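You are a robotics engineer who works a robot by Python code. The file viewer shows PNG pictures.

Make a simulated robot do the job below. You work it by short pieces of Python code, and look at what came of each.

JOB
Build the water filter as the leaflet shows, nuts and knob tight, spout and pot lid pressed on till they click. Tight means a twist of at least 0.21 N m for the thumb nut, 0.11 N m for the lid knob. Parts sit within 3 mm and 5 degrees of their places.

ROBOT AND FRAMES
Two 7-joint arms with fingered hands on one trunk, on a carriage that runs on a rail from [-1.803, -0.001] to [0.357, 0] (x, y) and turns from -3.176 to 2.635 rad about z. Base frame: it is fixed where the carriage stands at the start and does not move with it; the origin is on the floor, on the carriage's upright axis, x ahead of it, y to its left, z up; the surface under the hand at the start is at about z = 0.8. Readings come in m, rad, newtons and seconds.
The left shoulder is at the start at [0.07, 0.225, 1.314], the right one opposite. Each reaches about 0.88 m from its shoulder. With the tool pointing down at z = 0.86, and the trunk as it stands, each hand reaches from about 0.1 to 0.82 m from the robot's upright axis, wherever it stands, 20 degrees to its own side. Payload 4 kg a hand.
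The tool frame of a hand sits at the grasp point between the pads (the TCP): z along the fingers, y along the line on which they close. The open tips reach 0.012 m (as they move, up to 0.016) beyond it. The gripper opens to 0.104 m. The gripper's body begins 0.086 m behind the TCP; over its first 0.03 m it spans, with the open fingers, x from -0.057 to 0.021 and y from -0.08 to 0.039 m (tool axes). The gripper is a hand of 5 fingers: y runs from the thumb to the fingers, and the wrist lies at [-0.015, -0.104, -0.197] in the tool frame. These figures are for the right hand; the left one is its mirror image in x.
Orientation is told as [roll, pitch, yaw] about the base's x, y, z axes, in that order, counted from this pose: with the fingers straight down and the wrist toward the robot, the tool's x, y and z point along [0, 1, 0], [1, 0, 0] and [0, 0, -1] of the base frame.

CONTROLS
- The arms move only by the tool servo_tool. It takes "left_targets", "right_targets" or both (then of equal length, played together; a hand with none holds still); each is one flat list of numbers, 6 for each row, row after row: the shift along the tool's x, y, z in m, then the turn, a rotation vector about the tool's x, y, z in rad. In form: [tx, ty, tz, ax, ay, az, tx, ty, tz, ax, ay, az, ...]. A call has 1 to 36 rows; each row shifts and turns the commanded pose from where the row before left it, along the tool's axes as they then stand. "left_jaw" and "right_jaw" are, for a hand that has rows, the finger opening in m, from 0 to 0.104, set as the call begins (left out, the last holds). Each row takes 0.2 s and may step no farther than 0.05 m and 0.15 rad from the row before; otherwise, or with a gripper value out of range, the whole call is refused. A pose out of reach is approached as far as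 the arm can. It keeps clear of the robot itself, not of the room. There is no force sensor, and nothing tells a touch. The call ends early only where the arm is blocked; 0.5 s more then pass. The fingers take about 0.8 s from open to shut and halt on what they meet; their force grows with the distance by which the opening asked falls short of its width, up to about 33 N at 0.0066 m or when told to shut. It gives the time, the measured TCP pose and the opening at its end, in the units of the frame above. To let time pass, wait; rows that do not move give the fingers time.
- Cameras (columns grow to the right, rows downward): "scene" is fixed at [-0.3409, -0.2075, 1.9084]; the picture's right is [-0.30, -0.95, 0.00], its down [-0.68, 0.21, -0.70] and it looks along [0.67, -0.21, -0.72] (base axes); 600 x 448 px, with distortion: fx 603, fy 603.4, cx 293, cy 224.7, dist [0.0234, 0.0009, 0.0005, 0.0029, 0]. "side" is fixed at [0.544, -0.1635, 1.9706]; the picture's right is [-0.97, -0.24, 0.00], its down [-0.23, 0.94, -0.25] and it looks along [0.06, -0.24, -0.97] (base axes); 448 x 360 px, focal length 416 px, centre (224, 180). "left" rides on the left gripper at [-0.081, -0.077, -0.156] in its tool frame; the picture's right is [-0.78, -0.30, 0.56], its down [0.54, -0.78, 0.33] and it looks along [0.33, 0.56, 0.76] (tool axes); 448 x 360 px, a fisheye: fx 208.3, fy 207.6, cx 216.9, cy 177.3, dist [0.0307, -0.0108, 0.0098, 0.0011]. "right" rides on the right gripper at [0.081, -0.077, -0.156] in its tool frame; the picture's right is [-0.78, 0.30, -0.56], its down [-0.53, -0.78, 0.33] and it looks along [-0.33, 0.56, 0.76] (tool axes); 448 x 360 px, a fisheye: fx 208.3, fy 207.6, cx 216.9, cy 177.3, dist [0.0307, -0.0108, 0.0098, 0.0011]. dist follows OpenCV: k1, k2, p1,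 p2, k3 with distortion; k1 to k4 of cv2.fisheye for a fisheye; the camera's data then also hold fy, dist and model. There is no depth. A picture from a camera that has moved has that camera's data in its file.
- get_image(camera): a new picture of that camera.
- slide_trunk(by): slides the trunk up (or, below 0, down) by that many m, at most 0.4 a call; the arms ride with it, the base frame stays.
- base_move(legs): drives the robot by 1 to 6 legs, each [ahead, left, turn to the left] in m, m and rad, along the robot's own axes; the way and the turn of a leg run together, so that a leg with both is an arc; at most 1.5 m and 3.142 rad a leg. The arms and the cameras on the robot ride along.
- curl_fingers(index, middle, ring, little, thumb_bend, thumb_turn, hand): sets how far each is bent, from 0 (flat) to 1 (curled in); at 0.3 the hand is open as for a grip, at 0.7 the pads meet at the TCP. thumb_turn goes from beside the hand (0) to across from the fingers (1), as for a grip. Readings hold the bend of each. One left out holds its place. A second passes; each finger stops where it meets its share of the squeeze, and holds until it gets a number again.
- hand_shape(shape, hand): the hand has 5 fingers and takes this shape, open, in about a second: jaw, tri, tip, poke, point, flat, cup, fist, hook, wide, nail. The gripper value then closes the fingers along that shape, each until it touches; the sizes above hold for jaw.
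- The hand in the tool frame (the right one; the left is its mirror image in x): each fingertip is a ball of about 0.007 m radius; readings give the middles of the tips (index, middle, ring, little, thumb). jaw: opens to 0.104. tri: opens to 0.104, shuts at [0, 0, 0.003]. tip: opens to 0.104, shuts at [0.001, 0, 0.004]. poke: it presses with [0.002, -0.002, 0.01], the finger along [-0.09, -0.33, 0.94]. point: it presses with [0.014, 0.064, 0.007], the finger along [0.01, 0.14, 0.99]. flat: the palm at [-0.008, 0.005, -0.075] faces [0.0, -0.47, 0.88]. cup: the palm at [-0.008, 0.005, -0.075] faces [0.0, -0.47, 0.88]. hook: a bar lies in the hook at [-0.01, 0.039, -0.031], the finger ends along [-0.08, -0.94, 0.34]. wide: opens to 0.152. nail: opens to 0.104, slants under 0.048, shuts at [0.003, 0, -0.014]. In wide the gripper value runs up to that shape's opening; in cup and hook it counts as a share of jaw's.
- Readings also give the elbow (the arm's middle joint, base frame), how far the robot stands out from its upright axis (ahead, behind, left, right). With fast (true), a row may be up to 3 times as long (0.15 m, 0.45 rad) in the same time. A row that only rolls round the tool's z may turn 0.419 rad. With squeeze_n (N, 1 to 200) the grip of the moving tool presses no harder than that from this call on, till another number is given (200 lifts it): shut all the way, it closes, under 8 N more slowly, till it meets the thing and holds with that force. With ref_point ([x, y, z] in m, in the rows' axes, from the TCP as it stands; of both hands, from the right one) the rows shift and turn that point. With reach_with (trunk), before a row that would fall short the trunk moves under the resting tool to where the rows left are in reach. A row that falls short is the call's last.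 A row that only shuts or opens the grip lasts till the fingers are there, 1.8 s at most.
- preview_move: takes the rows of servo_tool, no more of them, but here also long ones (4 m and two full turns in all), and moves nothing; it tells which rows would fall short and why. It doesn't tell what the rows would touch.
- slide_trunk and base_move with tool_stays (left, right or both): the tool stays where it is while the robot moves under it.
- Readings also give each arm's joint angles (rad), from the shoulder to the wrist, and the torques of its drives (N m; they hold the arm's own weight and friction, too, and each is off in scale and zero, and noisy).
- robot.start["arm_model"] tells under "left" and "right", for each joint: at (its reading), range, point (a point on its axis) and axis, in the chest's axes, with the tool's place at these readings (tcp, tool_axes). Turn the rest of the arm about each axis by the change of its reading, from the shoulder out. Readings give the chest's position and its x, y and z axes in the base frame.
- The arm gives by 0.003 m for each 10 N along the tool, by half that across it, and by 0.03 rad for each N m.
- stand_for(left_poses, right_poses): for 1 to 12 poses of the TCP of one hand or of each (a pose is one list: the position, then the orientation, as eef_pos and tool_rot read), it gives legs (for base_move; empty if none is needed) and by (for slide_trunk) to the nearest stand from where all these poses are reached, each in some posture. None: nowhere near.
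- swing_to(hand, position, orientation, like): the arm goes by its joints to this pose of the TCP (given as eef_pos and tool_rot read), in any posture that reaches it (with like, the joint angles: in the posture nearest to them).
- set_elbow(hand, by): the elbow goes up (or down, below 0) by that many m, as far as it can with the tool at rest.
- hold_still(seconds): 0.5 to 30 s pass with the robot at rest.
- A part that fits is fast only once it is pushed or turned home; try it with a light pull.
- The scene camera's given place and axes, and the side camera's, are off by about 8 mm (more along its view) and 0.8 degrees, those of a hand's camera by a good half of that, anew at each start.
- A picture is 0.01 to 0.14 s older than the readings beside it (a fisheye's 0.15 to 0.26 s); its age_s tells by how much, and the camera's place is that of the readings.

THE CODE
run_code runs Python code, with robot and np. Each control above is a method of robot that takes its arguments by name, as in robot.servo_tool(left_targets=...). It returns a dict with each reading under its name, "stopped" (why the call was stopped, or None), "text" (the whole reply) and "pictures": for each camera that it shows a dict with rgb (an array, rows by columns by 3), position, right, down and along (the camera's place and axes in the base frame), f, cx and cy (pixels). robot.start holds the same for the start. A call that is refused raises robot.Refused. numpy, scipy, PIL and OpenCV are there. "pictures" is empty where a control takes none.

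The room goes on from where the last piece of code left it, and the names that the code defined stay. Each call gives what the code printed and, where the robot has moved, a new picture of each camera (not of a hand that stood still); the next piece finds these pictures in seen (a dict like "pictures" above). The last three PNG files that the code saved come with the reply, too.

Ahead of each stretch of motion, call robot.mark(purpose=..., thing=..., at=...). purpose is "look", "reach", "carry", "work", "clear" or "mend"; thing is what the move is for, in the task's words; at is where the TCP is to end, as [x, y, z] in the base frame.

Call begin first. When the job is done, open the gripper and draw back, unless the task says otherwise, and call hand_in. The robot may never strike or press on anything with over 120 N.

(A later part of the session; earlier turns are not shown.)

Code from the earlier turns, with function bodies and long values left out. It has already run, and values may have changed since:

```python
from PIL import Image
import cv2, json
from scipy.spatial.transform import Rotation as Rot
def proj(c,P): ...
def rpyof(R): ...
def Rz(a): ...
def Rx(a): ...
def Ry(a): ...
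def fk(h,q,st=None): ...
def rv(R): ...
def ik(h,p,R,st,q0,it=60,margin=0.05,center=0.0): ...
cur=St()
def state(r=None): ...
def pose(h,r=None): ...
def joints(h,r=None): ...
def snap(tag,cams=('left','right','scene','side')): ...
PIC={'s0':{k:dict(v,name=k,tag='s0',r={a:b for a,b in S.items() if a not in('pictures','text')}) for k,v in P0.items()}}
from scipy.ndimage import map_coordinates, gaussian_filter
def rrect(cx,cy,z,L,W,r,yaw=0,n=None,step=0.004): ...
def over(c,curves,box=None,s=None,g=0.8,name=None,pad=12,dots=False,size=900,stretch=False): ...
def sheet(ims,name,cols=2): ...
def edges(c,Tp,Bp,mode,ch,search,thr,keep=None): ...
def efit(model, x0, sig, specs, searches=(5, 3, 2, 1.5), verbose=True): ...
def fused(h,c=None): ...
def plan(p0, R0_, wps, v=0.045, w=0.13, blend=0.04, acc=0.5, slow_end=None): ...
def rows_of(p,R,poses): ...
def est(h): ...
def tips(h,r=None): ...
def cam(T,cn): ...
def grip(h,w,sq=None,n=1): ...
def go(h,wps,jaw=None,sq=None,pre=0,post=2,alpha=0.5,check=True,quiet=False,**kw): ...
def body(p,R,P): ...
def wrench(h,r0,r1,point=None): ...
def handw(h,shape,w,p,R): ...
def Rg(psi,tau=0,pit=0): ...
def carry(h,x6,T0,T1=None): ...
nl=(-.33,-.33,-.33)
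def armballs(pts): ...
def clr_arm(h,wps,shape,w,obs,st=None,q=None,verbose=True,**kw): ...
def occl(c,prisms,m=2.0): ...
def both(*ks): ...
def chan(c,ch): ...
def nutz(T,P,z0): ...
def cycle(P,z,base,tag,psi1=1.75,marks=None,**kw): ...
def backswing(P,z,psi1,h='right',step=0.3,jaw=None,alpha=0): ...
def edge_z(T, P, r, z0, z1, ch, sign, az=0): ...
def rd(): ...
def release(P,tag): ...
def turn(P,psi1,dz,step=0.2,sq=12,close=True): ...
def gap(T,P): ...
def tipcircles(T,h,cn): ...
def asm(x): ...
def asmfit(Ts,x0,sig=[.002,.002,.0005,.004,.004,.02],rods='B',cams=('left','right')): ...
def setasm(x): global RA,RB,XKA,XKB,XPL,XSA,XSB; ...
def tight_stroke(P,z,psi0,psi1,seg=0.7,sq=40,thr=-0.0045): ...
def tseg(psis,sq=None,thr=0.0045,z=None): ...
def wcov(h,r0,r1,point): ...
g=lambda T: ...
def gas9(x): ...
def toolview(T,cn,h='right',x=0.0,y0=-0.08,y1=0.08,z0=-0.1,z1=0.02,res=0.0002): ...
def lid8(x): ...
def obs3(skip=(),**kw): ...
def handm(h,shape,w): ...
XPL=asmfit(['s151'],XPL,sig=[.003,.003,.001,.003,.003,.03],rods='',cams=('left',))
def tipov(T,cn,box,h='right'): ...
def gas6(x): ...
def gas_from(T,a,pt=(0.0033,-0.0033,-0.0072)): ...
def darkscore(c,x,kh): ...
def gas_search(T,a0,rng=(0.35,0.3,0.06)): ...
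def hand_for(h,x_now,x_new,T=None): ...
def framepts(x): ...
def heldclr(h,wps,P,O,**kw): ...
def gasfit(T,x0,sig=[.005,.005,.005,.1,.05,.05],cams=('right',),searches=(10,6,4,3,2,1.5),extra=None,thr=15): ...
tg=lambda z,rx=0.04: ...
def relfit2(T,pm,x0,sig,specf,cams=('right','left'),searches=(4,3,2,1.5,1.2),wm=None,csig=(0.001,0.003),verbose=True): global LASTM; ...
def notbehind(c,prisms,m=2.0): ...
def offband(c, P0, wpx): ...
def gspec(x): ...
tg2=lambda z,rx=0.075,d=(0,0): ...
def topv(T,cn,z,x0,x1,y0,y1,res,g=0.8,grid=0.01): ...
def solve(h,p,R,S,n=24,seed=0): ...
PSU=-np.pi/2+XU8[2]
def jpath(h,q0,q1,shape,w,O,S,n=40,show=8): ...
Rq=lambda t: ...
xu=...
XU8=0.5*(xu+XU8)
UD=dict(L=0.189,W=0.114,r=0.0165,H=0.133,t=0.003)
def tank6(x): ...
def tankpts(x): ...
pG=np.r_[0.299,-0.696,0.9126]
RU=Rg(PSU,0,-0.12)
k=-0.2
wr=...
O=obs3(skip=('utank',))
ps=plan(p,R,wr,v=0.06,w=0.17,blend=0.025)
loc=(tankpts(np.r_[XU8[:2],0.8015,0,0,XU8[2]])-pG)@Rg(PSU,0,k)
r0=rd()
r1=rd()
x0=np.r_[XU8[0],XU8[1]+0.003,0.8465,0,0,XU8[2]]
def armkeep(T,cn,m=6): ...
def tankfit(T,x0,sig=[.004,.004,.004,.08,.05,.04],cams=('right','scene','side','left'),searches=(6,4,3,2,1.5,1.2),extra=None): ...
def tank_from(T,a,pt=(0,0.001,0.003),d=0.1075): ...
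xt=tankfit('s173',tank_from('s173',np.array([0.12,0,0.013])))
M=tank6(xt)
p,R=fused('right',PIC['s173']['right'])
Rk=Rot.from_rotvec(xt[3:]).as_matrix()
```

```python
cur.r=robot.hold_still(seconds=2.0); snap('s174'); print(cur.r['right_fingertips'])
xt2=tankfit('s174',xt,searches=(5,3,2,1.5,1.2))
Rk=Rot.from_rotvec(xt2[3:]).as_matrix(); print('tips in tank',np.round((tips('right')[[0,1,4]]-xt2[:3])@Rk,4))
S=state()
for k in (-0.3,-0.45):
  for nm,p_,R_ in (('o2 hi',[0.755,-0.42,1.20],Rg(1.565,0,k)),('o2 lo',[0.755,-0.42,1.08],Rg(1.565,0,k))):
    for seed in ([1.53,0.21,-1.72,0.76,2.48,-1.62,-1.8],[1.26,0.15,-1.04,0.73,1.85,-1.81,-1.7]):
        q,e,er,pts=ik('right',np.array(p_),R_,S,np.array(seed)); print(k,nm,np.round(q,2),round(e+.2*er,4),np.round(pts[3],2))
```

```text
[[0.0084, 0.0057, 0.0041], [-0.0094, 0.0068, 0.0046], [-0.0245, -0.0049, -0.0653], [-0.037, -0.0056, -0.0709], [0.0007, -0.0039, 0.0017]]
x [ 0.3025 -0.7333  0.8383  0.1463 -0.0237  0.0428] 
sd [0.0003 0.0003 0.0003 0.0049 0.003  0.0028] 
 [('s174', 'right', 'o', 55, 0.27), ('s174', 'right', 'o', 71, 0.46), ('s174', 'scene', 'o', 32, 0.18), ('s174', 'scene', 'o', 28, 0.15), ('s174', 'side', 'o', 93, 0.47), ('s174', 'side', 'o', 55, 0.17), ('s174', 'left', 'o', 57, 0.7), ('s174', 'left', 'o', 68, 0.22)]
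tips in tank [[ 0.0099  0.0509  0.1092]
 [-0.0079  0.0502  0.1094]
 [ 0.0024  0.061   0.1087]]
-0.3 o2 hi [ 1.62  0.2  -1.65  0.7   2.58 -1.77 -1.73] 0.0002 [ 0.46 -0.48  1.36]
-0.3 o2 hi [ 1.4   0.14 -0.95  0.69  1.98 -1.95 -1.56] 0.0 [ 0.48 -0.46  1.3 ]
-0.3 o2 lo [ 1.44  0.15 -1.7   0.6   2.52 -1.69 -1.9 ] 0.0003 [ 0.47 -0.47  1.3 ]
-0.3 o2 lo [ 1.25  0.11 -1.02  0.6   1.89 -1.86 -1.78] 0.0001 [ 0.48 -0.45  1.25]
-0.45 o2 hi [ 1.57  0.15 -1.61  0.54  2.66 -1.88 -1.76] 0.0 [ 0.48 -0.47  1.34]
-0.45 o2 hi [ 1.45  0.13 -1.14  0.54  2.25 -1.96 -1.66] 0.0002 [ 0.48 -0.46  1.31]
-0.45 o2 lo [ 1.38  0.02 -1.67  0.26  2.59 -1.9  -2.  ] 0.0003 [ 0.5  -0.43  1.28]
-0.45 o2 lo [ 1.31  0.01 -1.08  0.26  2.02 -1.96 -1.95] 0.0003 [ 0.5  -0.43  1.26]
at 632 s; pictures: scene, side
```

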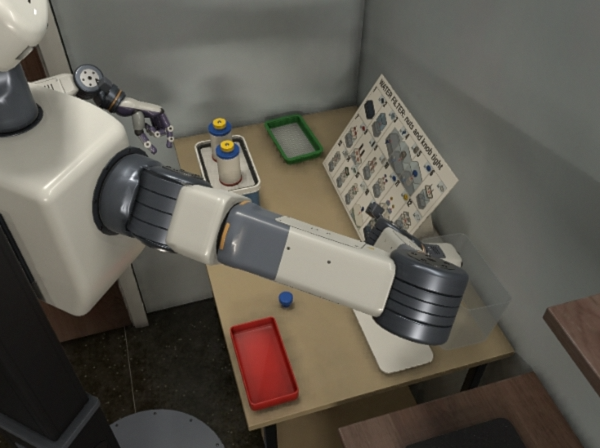

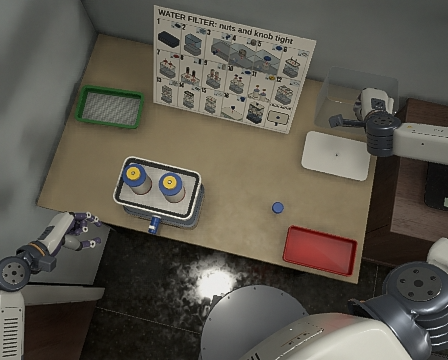

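```python
XT=xt2.copy(); p,R=est('right'); pm,Rm=fused('right',PIC['s174']['right'])
Rk=Rot.from_rotvec(XT[3:]).as_matrix(); IH_R=Rm.T@Rk; IH_p=(XT[:3]-pm)@Rm; print(IH_R,IH_p)
def hand_of(c,yaw,tilt=0.03,roll=0.0):
    # tank bottom centre c, yaw of the tank, far side lower by tilt
    Rt=Rz(yaw)@Rx(tilt)@Ry(roll); Rh=Rt@IH_R.T; return np.array(c)-Rh@IH_p,Rh
yF=np.pi+XPL[5]
wr=[hand_of([0.305,-0.725,0.88],0.04,0.08),hand_of([0.35,-0.62,0.96],0.35,0.04),hand_of([0.52,-0.53,1.05],1.45),hand_of([0.63,-0.44,1.098],2.45),hand_of([*XPL[:2],1.098],yF)]
wf=[hand_of([*XPL[:2],0.969],yF)]
for w_ in wr+wf: print(np.round(w_[0],3),np.round(rpyof(w_[1]),2))
q=clr_arm('right',wr+wf,'tri',0.0,O,blend=0.03); heldclr('right',wr,tankpts(XT),O,blend=0.03)
ps=plan(p,R,wr+wf,v=0.05,w=0.15,blend=0.03); print(len(ps)); print(robot.preview_move(right_targets=rows_of(p,R,ps)[:216])['text'][:500])
```

```text
[[ 0.9995 -0.0263 -0.0198]
 [-0.0189 -0.9514  0.3075]
 [-0.0269 -0.3069 -0.9514]] [0.0023 0.0203 0.1235]
[ 0.304 -0.677  0.996] [-0.02 -0.23 -1.55]
[ 0.333 -0.57   1.074] [-0.02 -0.27 -1.24]
[ 0.467 -0.522  1.163] [-0.02 -0.28 -0.14]
[ 0.595 -0.481  1.211] [-0.02 -0.28  0.86]
[ 0.753 -0.418  1.211] [-0.02 -0.28  1.55]
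[ 0.753 -0.418  1.082] [-0.02 -0.28  1.55]
right ikerr 0.178 qend [-1.1   2.52  0.75  1.67 -0.13  0.8   1.05] q6 max 1.19 q4 max 2.46 elb [ 0.31 -0.53  1.46] {'stA': (0.036, 17, array([ 0.753, -0.418,  1.082])), 'stB': (0.034, 8, array([ 0.753, -0.418,  1.082])), 'nA': (0.038, 17, array([ 0.753, -0.418,  1.082])), 'nB': (0.037, 7, array([ 0.753, -0.418,  1.082]))}
held {'rodA': (0.027, array([ 0.684, -0.445,  1.211])), 'rodB': (0.028, array([ 0.647, -0.46 ,  1.211])), 'nA': (0.027, array([ 0.675, -0.449,  1.211])), 'nB': (0.027, array([ 0.638, -0.463,  1.211]))}
26
every row is in reach
right fingertips at the last pose, as now bent (base frame): [[0.745, -0.411, 1.079], [0.762, -0.41, 1.079], [0.776, -0.442, 1.143], [0.788, -0.445, 1.148], [0.753, -0.421, 1.078]]
at 632 s; pictures: scene, side
```

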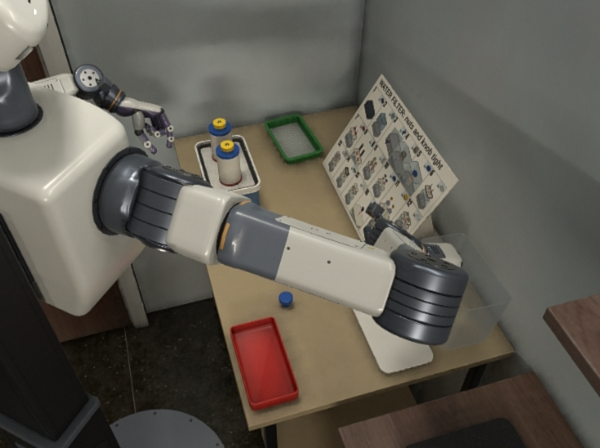

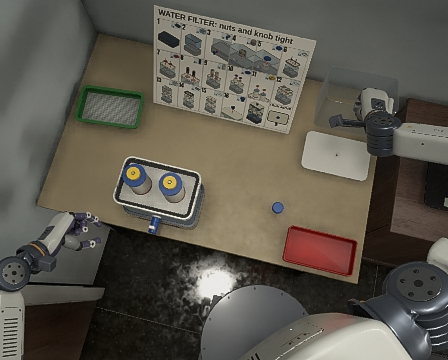

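```python
wr=[hand_of([0.305,-0.722,0.865],0.04,0.08),hand_of([0.36,-0.62,0.885],0.35,0.04),hand_of([0.53,-0.55,0.97],1.45),hand_of([0.625,-0.465,1.092],2.45),hand_of([*XPL[:2],1.098],yF)]
q=clr_arm('right',wr+wf,'tri',0.0,O,blend=0.03); heldclr('right',wr,tankpts(XT),O,blend=0.03)
ps=plan(p,R,wr+wf,v=0.042,w=0.125,blend=0.03); print(len(ps)); print(robot.preview_move(right_targets=rows_of(p,R,ps)[:216])['text'][:500])
```

```text
right ikerr 0.178 qend [-1.1   2.52  0.75  1.67 -0.13  0.8   1.05] q6 max 1.21 q4 max 2.39 elb [ 0.31 -0.53  1.46] {'stA': (0.036, 17, array([ 0.753, -0.418,  1.082])), 'stB': (0.034, 8, array([ 0.753, -0.418,  1.082])), 'nA': (0.038, 17, array([ 0.753, -0.418,  1.082])), 'nB': (0.037, 7, array([ 0.753, -0.418,  1.082]))}
held {'rodA': (0.025, array([ 0.687, -0.453,  1.209])), 'rodB': (0.024, array([ 0.661, -0.467,  1.208])), 'nA': (0.025, array([ 0.678, -0.458,  1.208])), 'nB': (0.024, array([ 0.652, -0.472,  1.207]))}
30
every row is in reach
right fingertips at the last pose, as now bent (base frame): [[0.745, -0.411, 1.078], [0.762, -0.41, 1.079], [0.776, -0.442, 1.143], [0.788, -0.444, 1.148], [0.753, -0.421, 1.078]]
at 632 s; pictures: scene, side
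```

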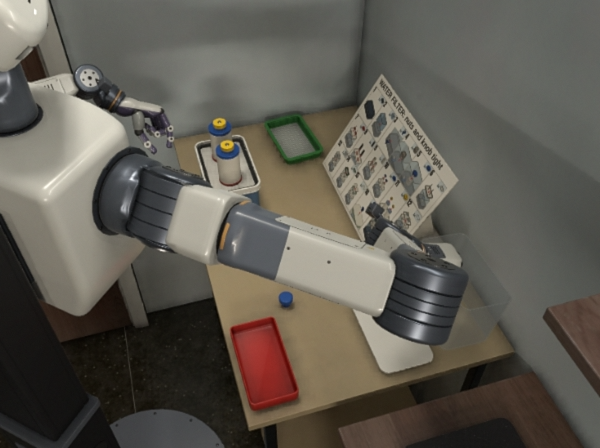

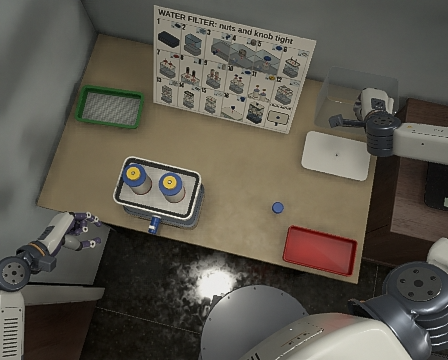

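```python
print(len(plan(p,R,wr,v=0.04,w=0.12,blend=0.03,acc=0.25)))
go('right',wr,v=0.04,w=0.12,blend=0.03,acc=0.25,post=3)
snap('s175'); print(cur.r['right_fingertips'])
xc=carry('right',XT,'s174','s175'); print(xc, Rot.from_rotvec(xc[3:]).as_euler('xyz'))
M=tank6(xc)
sheet([over(cam('s175',cn),[M['o'][0][::2],M['o'][1][::2]],size=900,pad=25,stretch=True) for cn in ('right','scene','left','side')],'a.png')
```

```text
30
right 33 rows; at [ 0.7523 -0.4184  1.2091] err mm [-0.3 -0.2 -1.9] rot [ 1. -0.  5.] w 0.0 q [1.419, 0.215, -1.049, 0.812, 2.08, -1.873, -1.524] elb [0.46, -0.4821, 1.3028] tq [21.09, -0.7, 6.62, 3.4, 1.3, 0.18, 0.27]
[[0.0085, 0.0057, 0.0036], [-0.0094, 0.0068, 0.0046], [-0.0245, -0.0049, -0.0653], [-0.037, -0.0056, -0.0709], [-0.0001, -0.0049, 0.0021]]
[ 0.7538 -0.3644  1.0961 -0.0004  0.0454  3.1399] [0.0289 0.0003 3.1402]
at 639 s; pictures: scene, right, side, a.png
```

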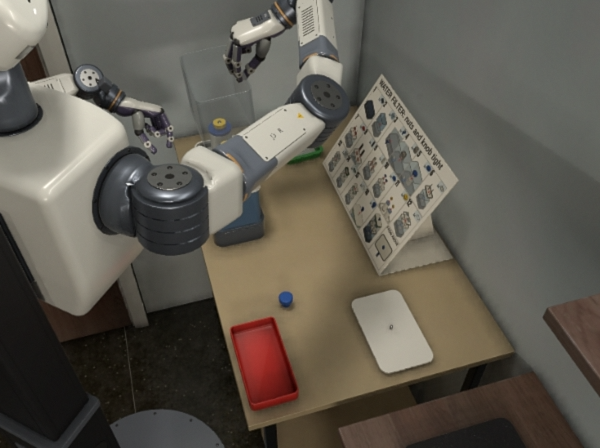

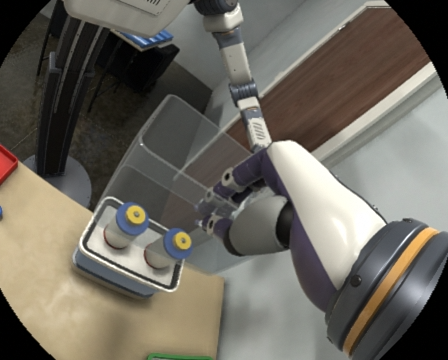

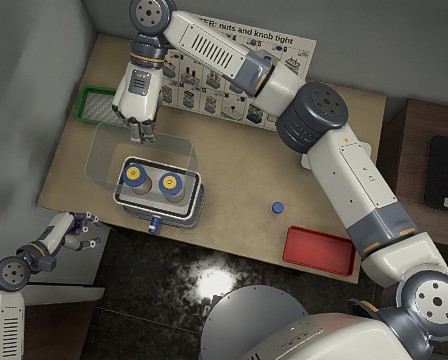

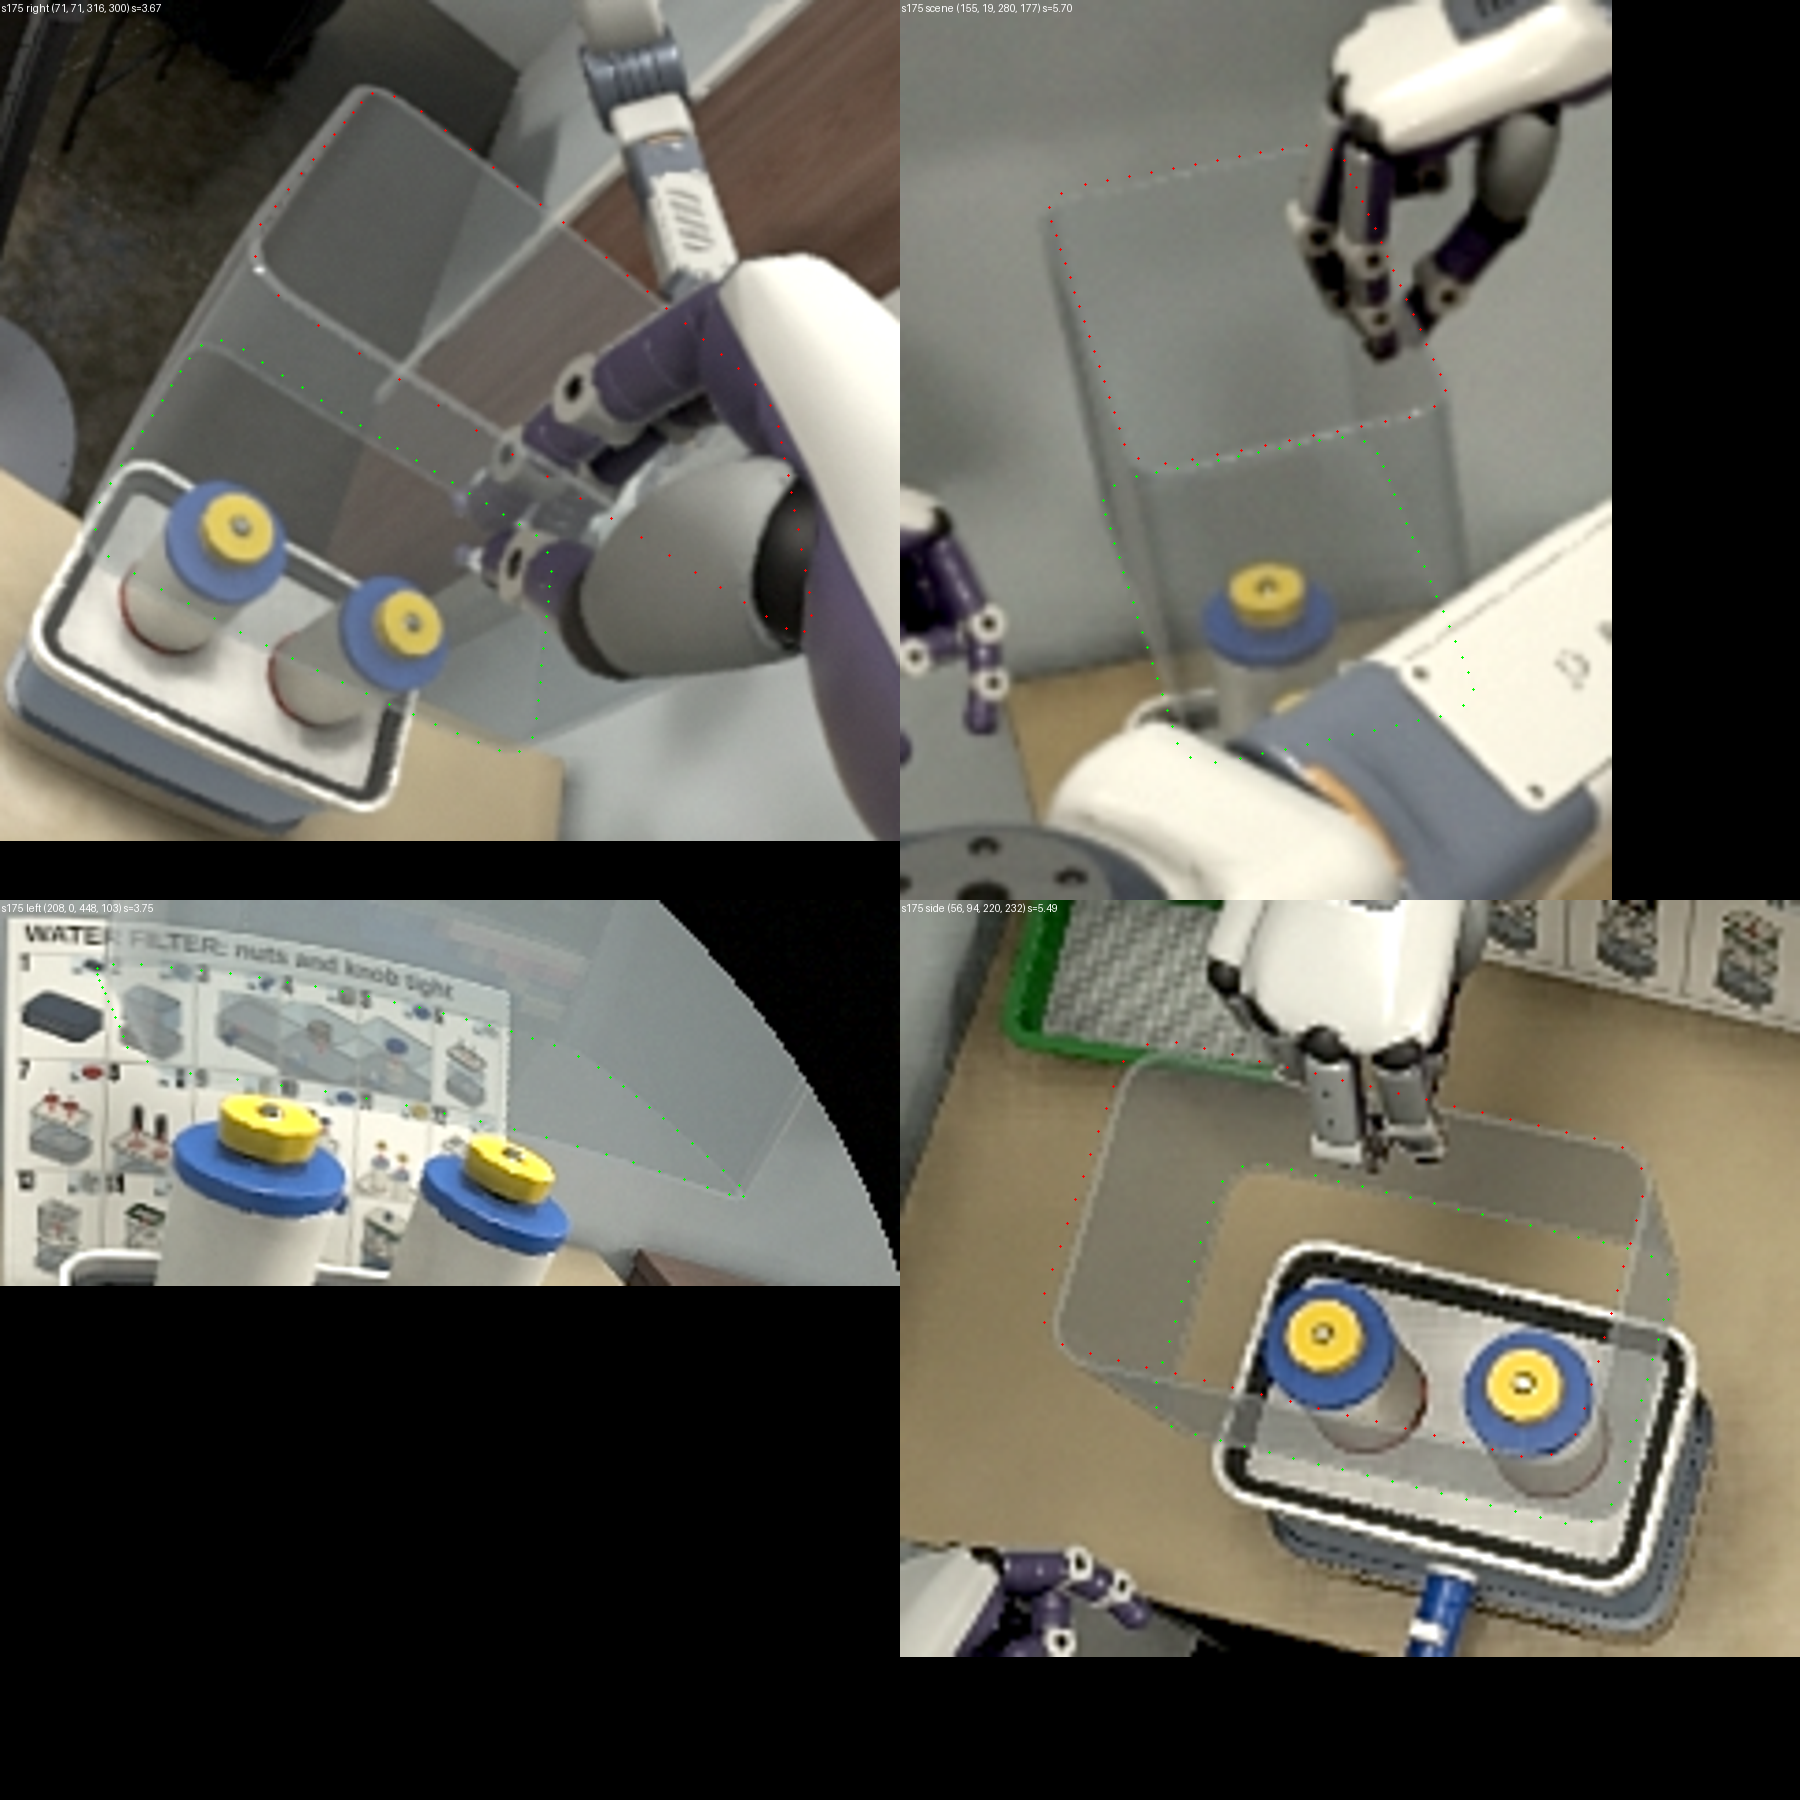

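```python
XT=np.r_[xc[:3],rv(Rot.from_rotvec(xc[3:]).as_matrix()@Rz(np.pi))]; print(XT)
tt=lambda z,rx=-0.03,d=(0,0):np.r_[XPL[:2]+np.array(d),z,rx,0.0,XPL[5]]
pB,RB_=hand_for('right',XT,tt(0.990),'s175')
go('right',[(pB,RB_)],v=0.018,post=4,slow_end=0.25)
snap('s176'); print(cur.r['right_fingertips'])
xc=carry('right',XT,'s175','s176'); print(xc)
M=tank6(xc); W=asm(XPL)
sheet([over(cam('s176',cn),[M['o'][0][::3],M['o'][1][::3]],size=1000,pad=12,stretch=True) for cn in ('right','left','side','scene')],'a.png')
```

```text
[ 0.7538 -0.3644  1.0961 -0.0289 -0.0003 -0.0014]
right 12 rows; at [ 0.7538 -0.4182  1.1031] err mm [ 1.1 -0.1 -0.9] rot [-2.  0. -3.] w 0.0 q [1.272, 0.204, -1.096, 0.77, 1.998, -1.782, -1.679] elb [0.4565, -0.4702, 1.2552] tq [21.93, -1.54, 6.59, 3.5, 1.4, -0.09, 0.26]
[[0.0085, 0.0057, 0.0036], [-0.0094, 0.0068, 0.0046], [-0.0245, -0.0049, -0.0653], [-0.037, -0.0056, -0.0709], [-0.0001, -0.0049, 0.0021]]
[ 0.7558 -0.3646  0.99   -0.0323  0.0007 -0.0117]
at 641 s; pictures: scene, right, side, a.png
```

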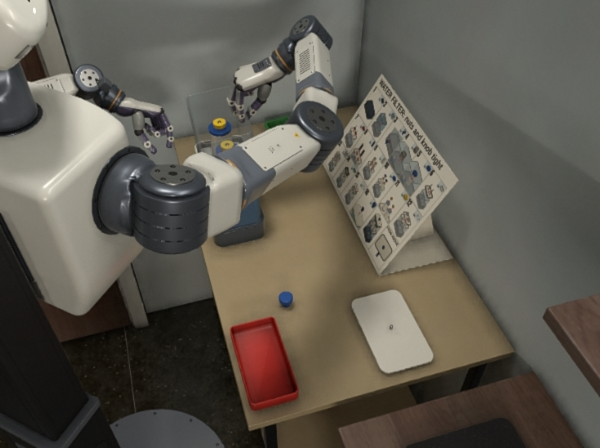

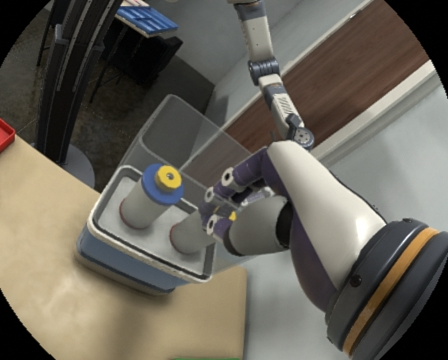

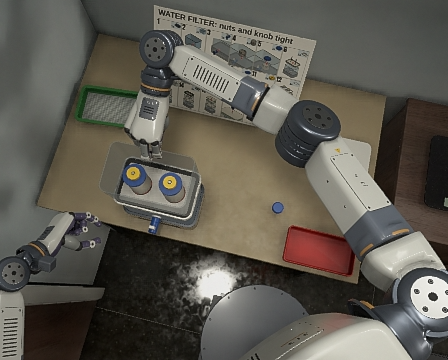

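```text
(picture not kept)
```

```python
ims=[]
for cn,box in (('left',(205,0,440,175)),('side',(85,126,215,232))):
    A=PIC['s176'][cn]['rgb'].astype(float); B=PIC['s172'][cn]['rgb'].astype(float)
    g_=np.median(A[200:]/(B[200:]+1)); print(g_)
    D=np.clip(128+(A-B*g_)*3,0,255).astype(np.uint8); x0,y0,x1,y1=box; s=1000/(x1-x0)
    ims.append(Image.fromarray(D[y0:y1,x0:x1]).resize((1000,int((y1-y0)*s)),Image.BICUBIC))
sheet(ims,'a.png')
c=cam('s176','left'); over(c,[np.array([[0.85,-0.31,0.985]])],box=(205,75,385,165),size=1900,name='b.png')
c=cam('s176','right'); over(c,[np.array([[0.66,-0.41,0.985]])],box=(75,150,230,290),size=1500,name='c.png')
```

```text
0.9772727272727273
0.9846153846153847
at 641 s; pictures: a.png, b.png, c.png
```

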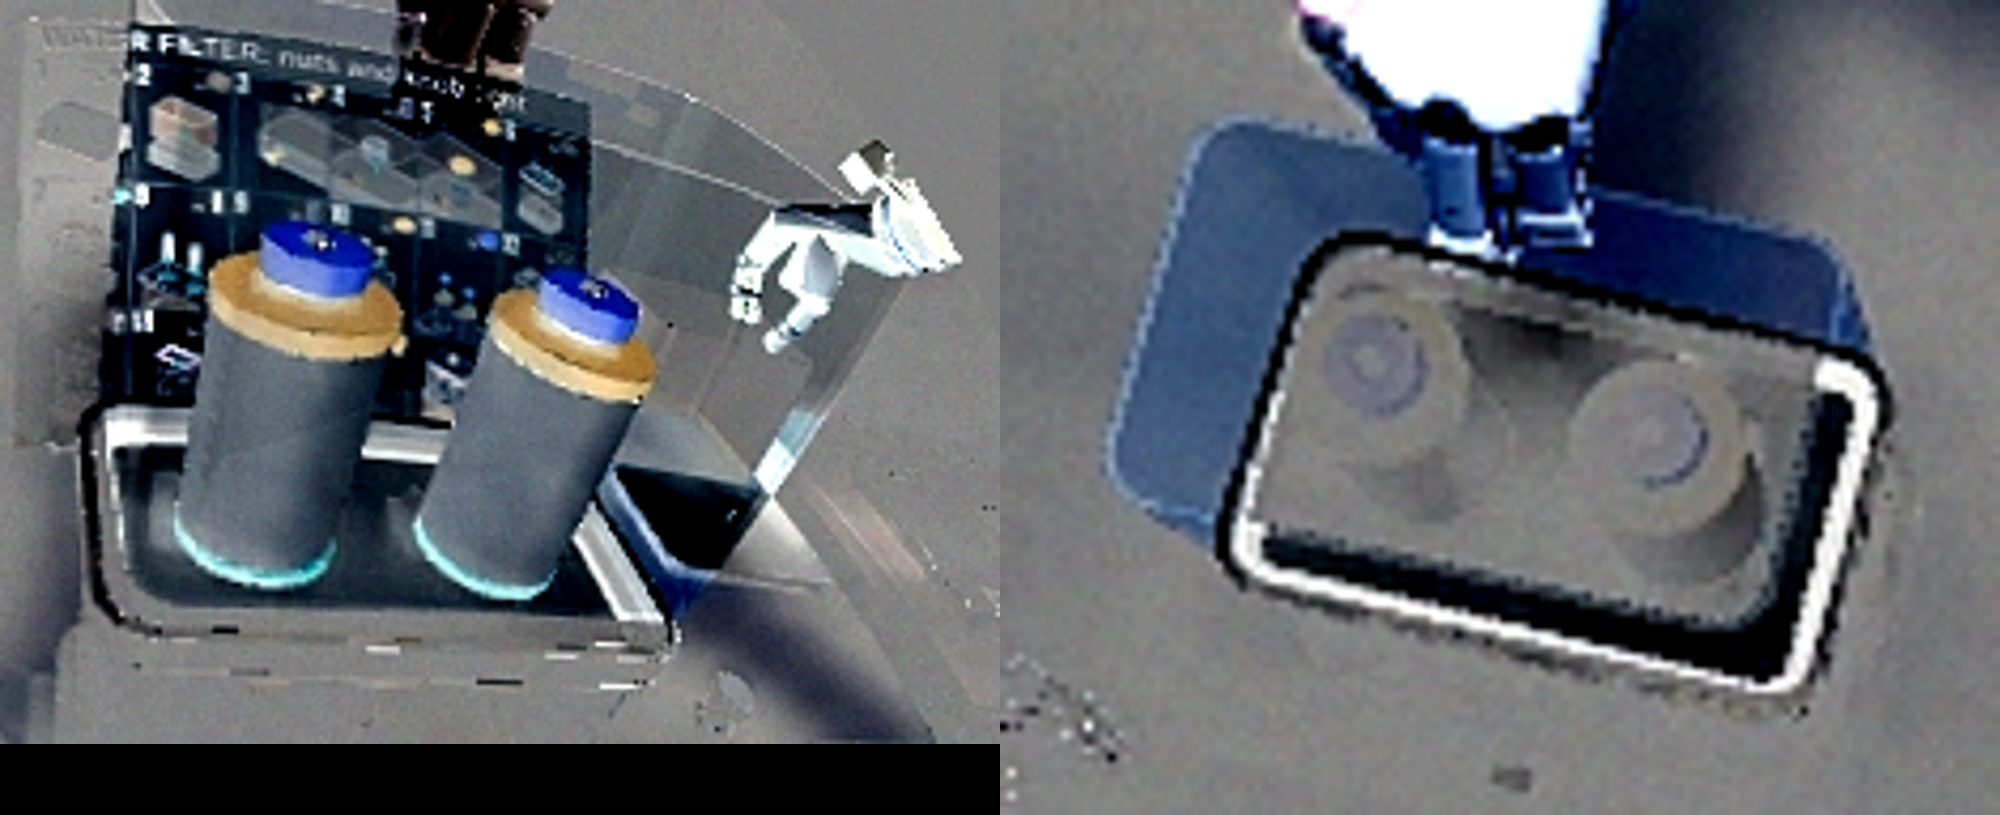

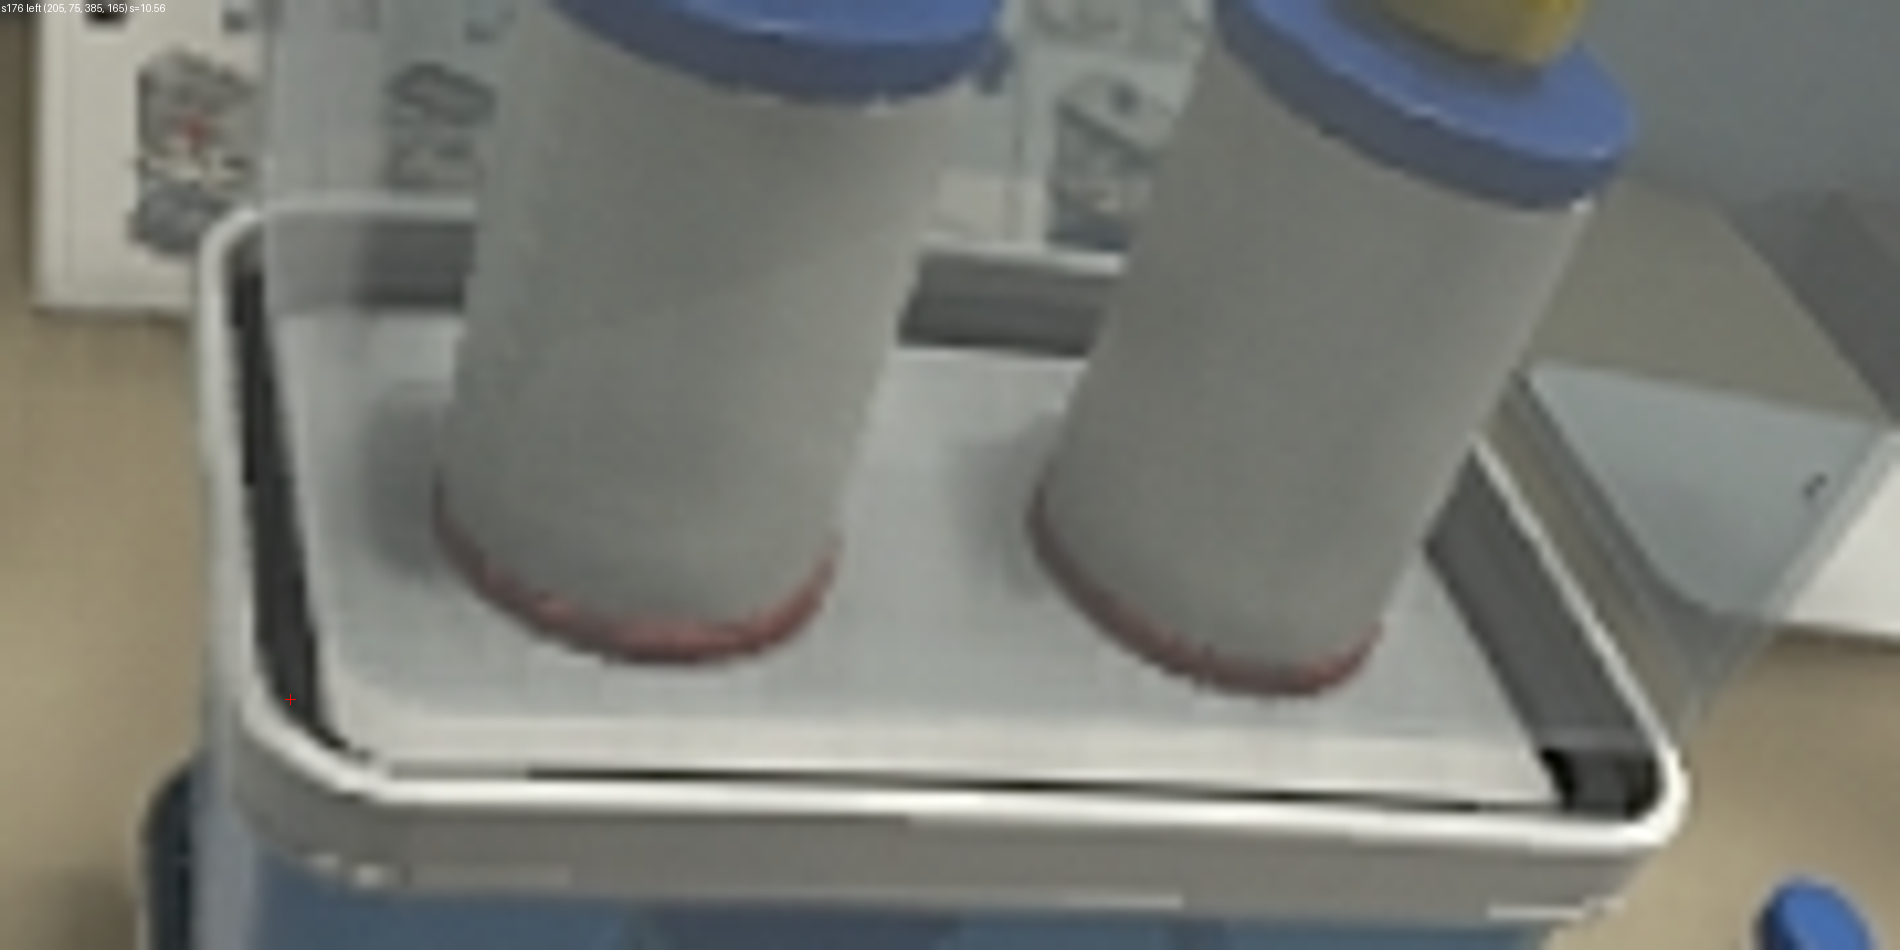

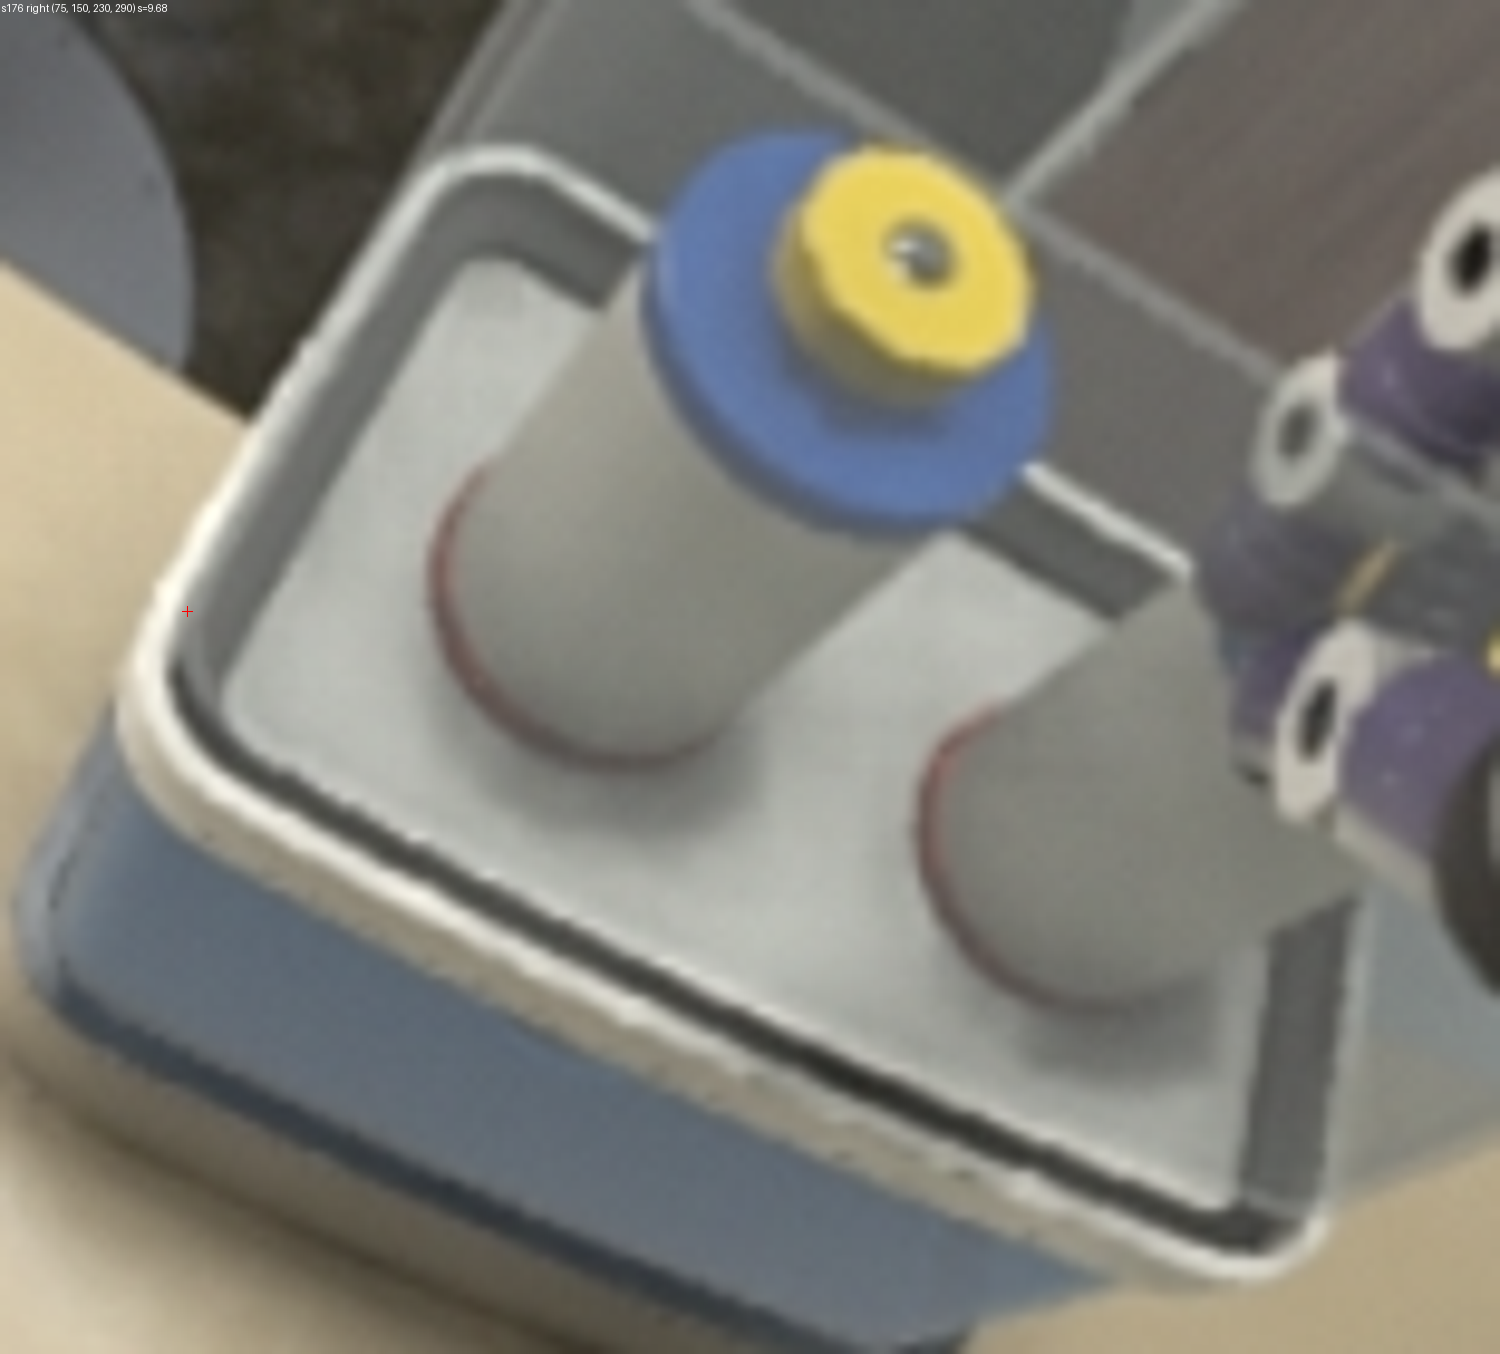

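```python
_edges0=edges
def edges(c,Tp,Bp,mode,ch,search,thr,keep=None):
    if not(isinstance(ch,str) and ch=='ridge'): return _edges0(c,Tp,Bp,mode,ch,search,thr,keep)
    n=len(Tp); i=np.arange(n); P=Tp; tan=np.roll(Tp,-1,0)-np.roll(Tp,1,0); tan/=np.linalg.norm(tan,axis=1)[:,None]
    q=proj(c,P); t=proj(c,P+1e-4*tan)-q; t/=np.linalg.norm(t,axis=1)[:,None]+1e-12; nn=np.c_[t[:,1],-t[:,0]]
    I=chan(c,'lum'); ss=np.arange(-search-2,search+2.01,0.25); prof=0
    for o in(-1.5,-0.75,0,0.75,1.5):
        xy=q[:,None]+ss[None,:,None]*nn[:,None]+o*t[:,None]; prof=prof+map_coordinates(I,[xy[...,1],xy[...,0]],order=1,mode='nearest')/5
    g=np.minimum(prof[:,8:-8]-prof[:,:-16],prof[:,8:-8]-prof[:,16:]); g2=2*prof[:,8:-8]-prof[:,:-16]-prof[:,16:]; sg=ss[8:-8]
    k=np.argmax(g2*np.exp(-0.5*(sg/search)**2),1); ar=np.arange(n); off=np.zeros(n)
    for j in ar:
        a,b=max(0,k[j]-4),min(len(sg),k[j]+5); ww=np.clip(g2[j,a:b]-0.4*g2[j,k[j]],0,None)+1e-9; off[j]=(ww*sg[a:b]).sum()/ww.sum()
    H,W=I.shape; ok=(g[ar,k]>thr)&(k>0)&(k<len(sg)-1)&(q[:,0]>3)&(q[:,0]<W-4)&(q[:,1]>3)&(q[:,1]<H-4)
    if keep is not None: ok&=keep(P,q)
    return i[ok],np.zeros((ok.sum(),1)),q[ok]+off[ok,None]*nn[ok],nn[ok]
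def tank7(x):
    d=tank6(x); R=Rot.from_rotvec(x[3:6]).as_matrix(); L,W,r,H,t=[UD[k] for k in 'LWrHt']; m=body(x[:3],R,rrect(0,0,H,L-t,W-t,r-t/2)); d['m']=(m,m-[0,0,0.001]); return d
def inpoly(c,P0,m=1.5):
    h_=np.float32(proj(c,P0)); return lambda P,q:np.array([cv2.pointPolygonTest(h_,(float(a),float(b)),True)>m for a,b in q]) if len(q) else np.zeros(0,bool)
def outpoly(c,P0,m=1.5):
    h_=np.float32(proj(c,P0)); return lambda P,q:np.array([cv2.pointPolygonTest(h_,(float(a),float(b)),True)<-m for a,b in q]) if len(q) else np.zeros(0,bool)
def tspec(T):
    W=asm(XPL); flo=rrect(*XPL[:2],0.967,0.173,0.098,0.008,XPL[5]); rim=W['wo'][0]
    def f(c,kh):
        cn=c['name']; kh=armkeep(T,cn,2); ks=both(kh,occl(c,[W[k] for k in('sA','sB','kA','kB')],1.5)); out=outpoly(c,rim,2)
        sp=[('wo','top','lum',8,ks),('wi','topfar',nl,8,ks),('kA','sil','bn',10,kh),('kB','sil','bn',10,kh),('m','top','ridge',4,both(ks,out))]
        if cn=='left': sp+=[('b','topnear',nl,5,both(ks,inpoly(c,flo),lambda P,q:q[:,1]<proj(c,W['wi'][0]).max(0)[1]-1,inpoly(c,W['wi'][0]))),('o','sil',nl,6,both(ks,out,lambda P,q:P[:,0]>0.8)),('o','sil','bn',4,both(ks,out))]
        if cn=='right': sp+=[('o','sil','lum',10,both(ks,out,lambda P,q:P[:,0]<0.70)),('o','sil','bn',5,both(ks,out,lambda P,q:P[:,2]<1.05))]
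        if cn=='side': sp+=[('o','sil','bn',4,both(ks,out)),('i','top','lum',6,both(ks,inpoly(c,flo)))]
        return sp
    return f
xr=relfit2('s176',tank7,xc+[-0.002,0,-0.001,0,0,0.005],[.003,.003,.003,.02,.02,.02],tspec('s176'),cams=('right','left','side'),searches=(3,2.5,2,1.5,1.2),csig=(0.0015,0.003))
print('rel',np.round(1000*(xr[:3]-XPL[:3]),1),xr[3:]-XPL[3:])
sheet([over(cam('s176',cn),[LASTM['m@'+cn][0][::2],LASTM['o@'+cn][1][::2],LASTM['wo@'+cn][0][::3]],size=980,pad=12,stretch=True) for cn in ('right','left','side')],'a.png')
```

```text
x [ 0.7518 -0.3647  0.9903 -0.053   0.0014  0.0167  0.0001 -0.0022  0.0008 -0.0002  0.0003 -0.0029  0.0017  0.001  -0.0001 -0.0011  0.0005  0.0007  0.0003  0.0004  0.0019  0.     -0.0003 -0.0007] 
sd [0.0003 0.0003 0.0002 0.0023 0.0022 0.0027 0.0005 0.0005 0.0005 0.0019 0.0016 0.002  0.0006 0.0004 0.0005 0.0019 0.0014 0.0021 0.0013 0.0012 0.0011 0.0012 0.0014 0.002 ] 
 [('s176', 'right', 'wo@right', 74, 0.21), ('s176', 'right', 'wi@right', 46, 0.27), ('s176', 'right', 'kA@right', 0, None), ('s176', 'right', 'kB@right', 31, 0.67), ('s176', 'right', 'm@right', 54, 0.08), ('s176', 'right', 'o@right', 37, 0.13), ('s176', 'right', 'o@right', 10, 0.12), ('s176', 'left', 'wo@left', 88, 0.14), ('s176', 'left', 'wi@left', 32, 0.25), ('s176', 'left', 'kA@left', 32, 0.25), ('s176', 'left', 'kB@left', 29, 0.28), ('s176', 'left', 'm@left', 50, 0.24), ('s176', 'left', 'b@left', 29, 0.2), ('s176', 'left', 'o@left', 16, 0.2), ('s176', 'left', 'o@left', 12, 0.49), ('s176', 'side', 'wo@side', 90, 0.18), ('s176', 'side', 'wi@side', 61, 0.18), ('s176', 'side', 'kA@side', 48, 0.33), ('s176', 'side', 'kB@side', 48, 0.2), ('s176', 'side', 'm@side', 35, 0.07), ('s176', 'side', 'o@side', 72, 0.19), ('s176', 'side', 'i@side', 41, 0.8)]
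rel [-2.5 -0.3 34. ] [-0.0528  0.0039  0.0226]
at 641 s; pictures: a.png
```

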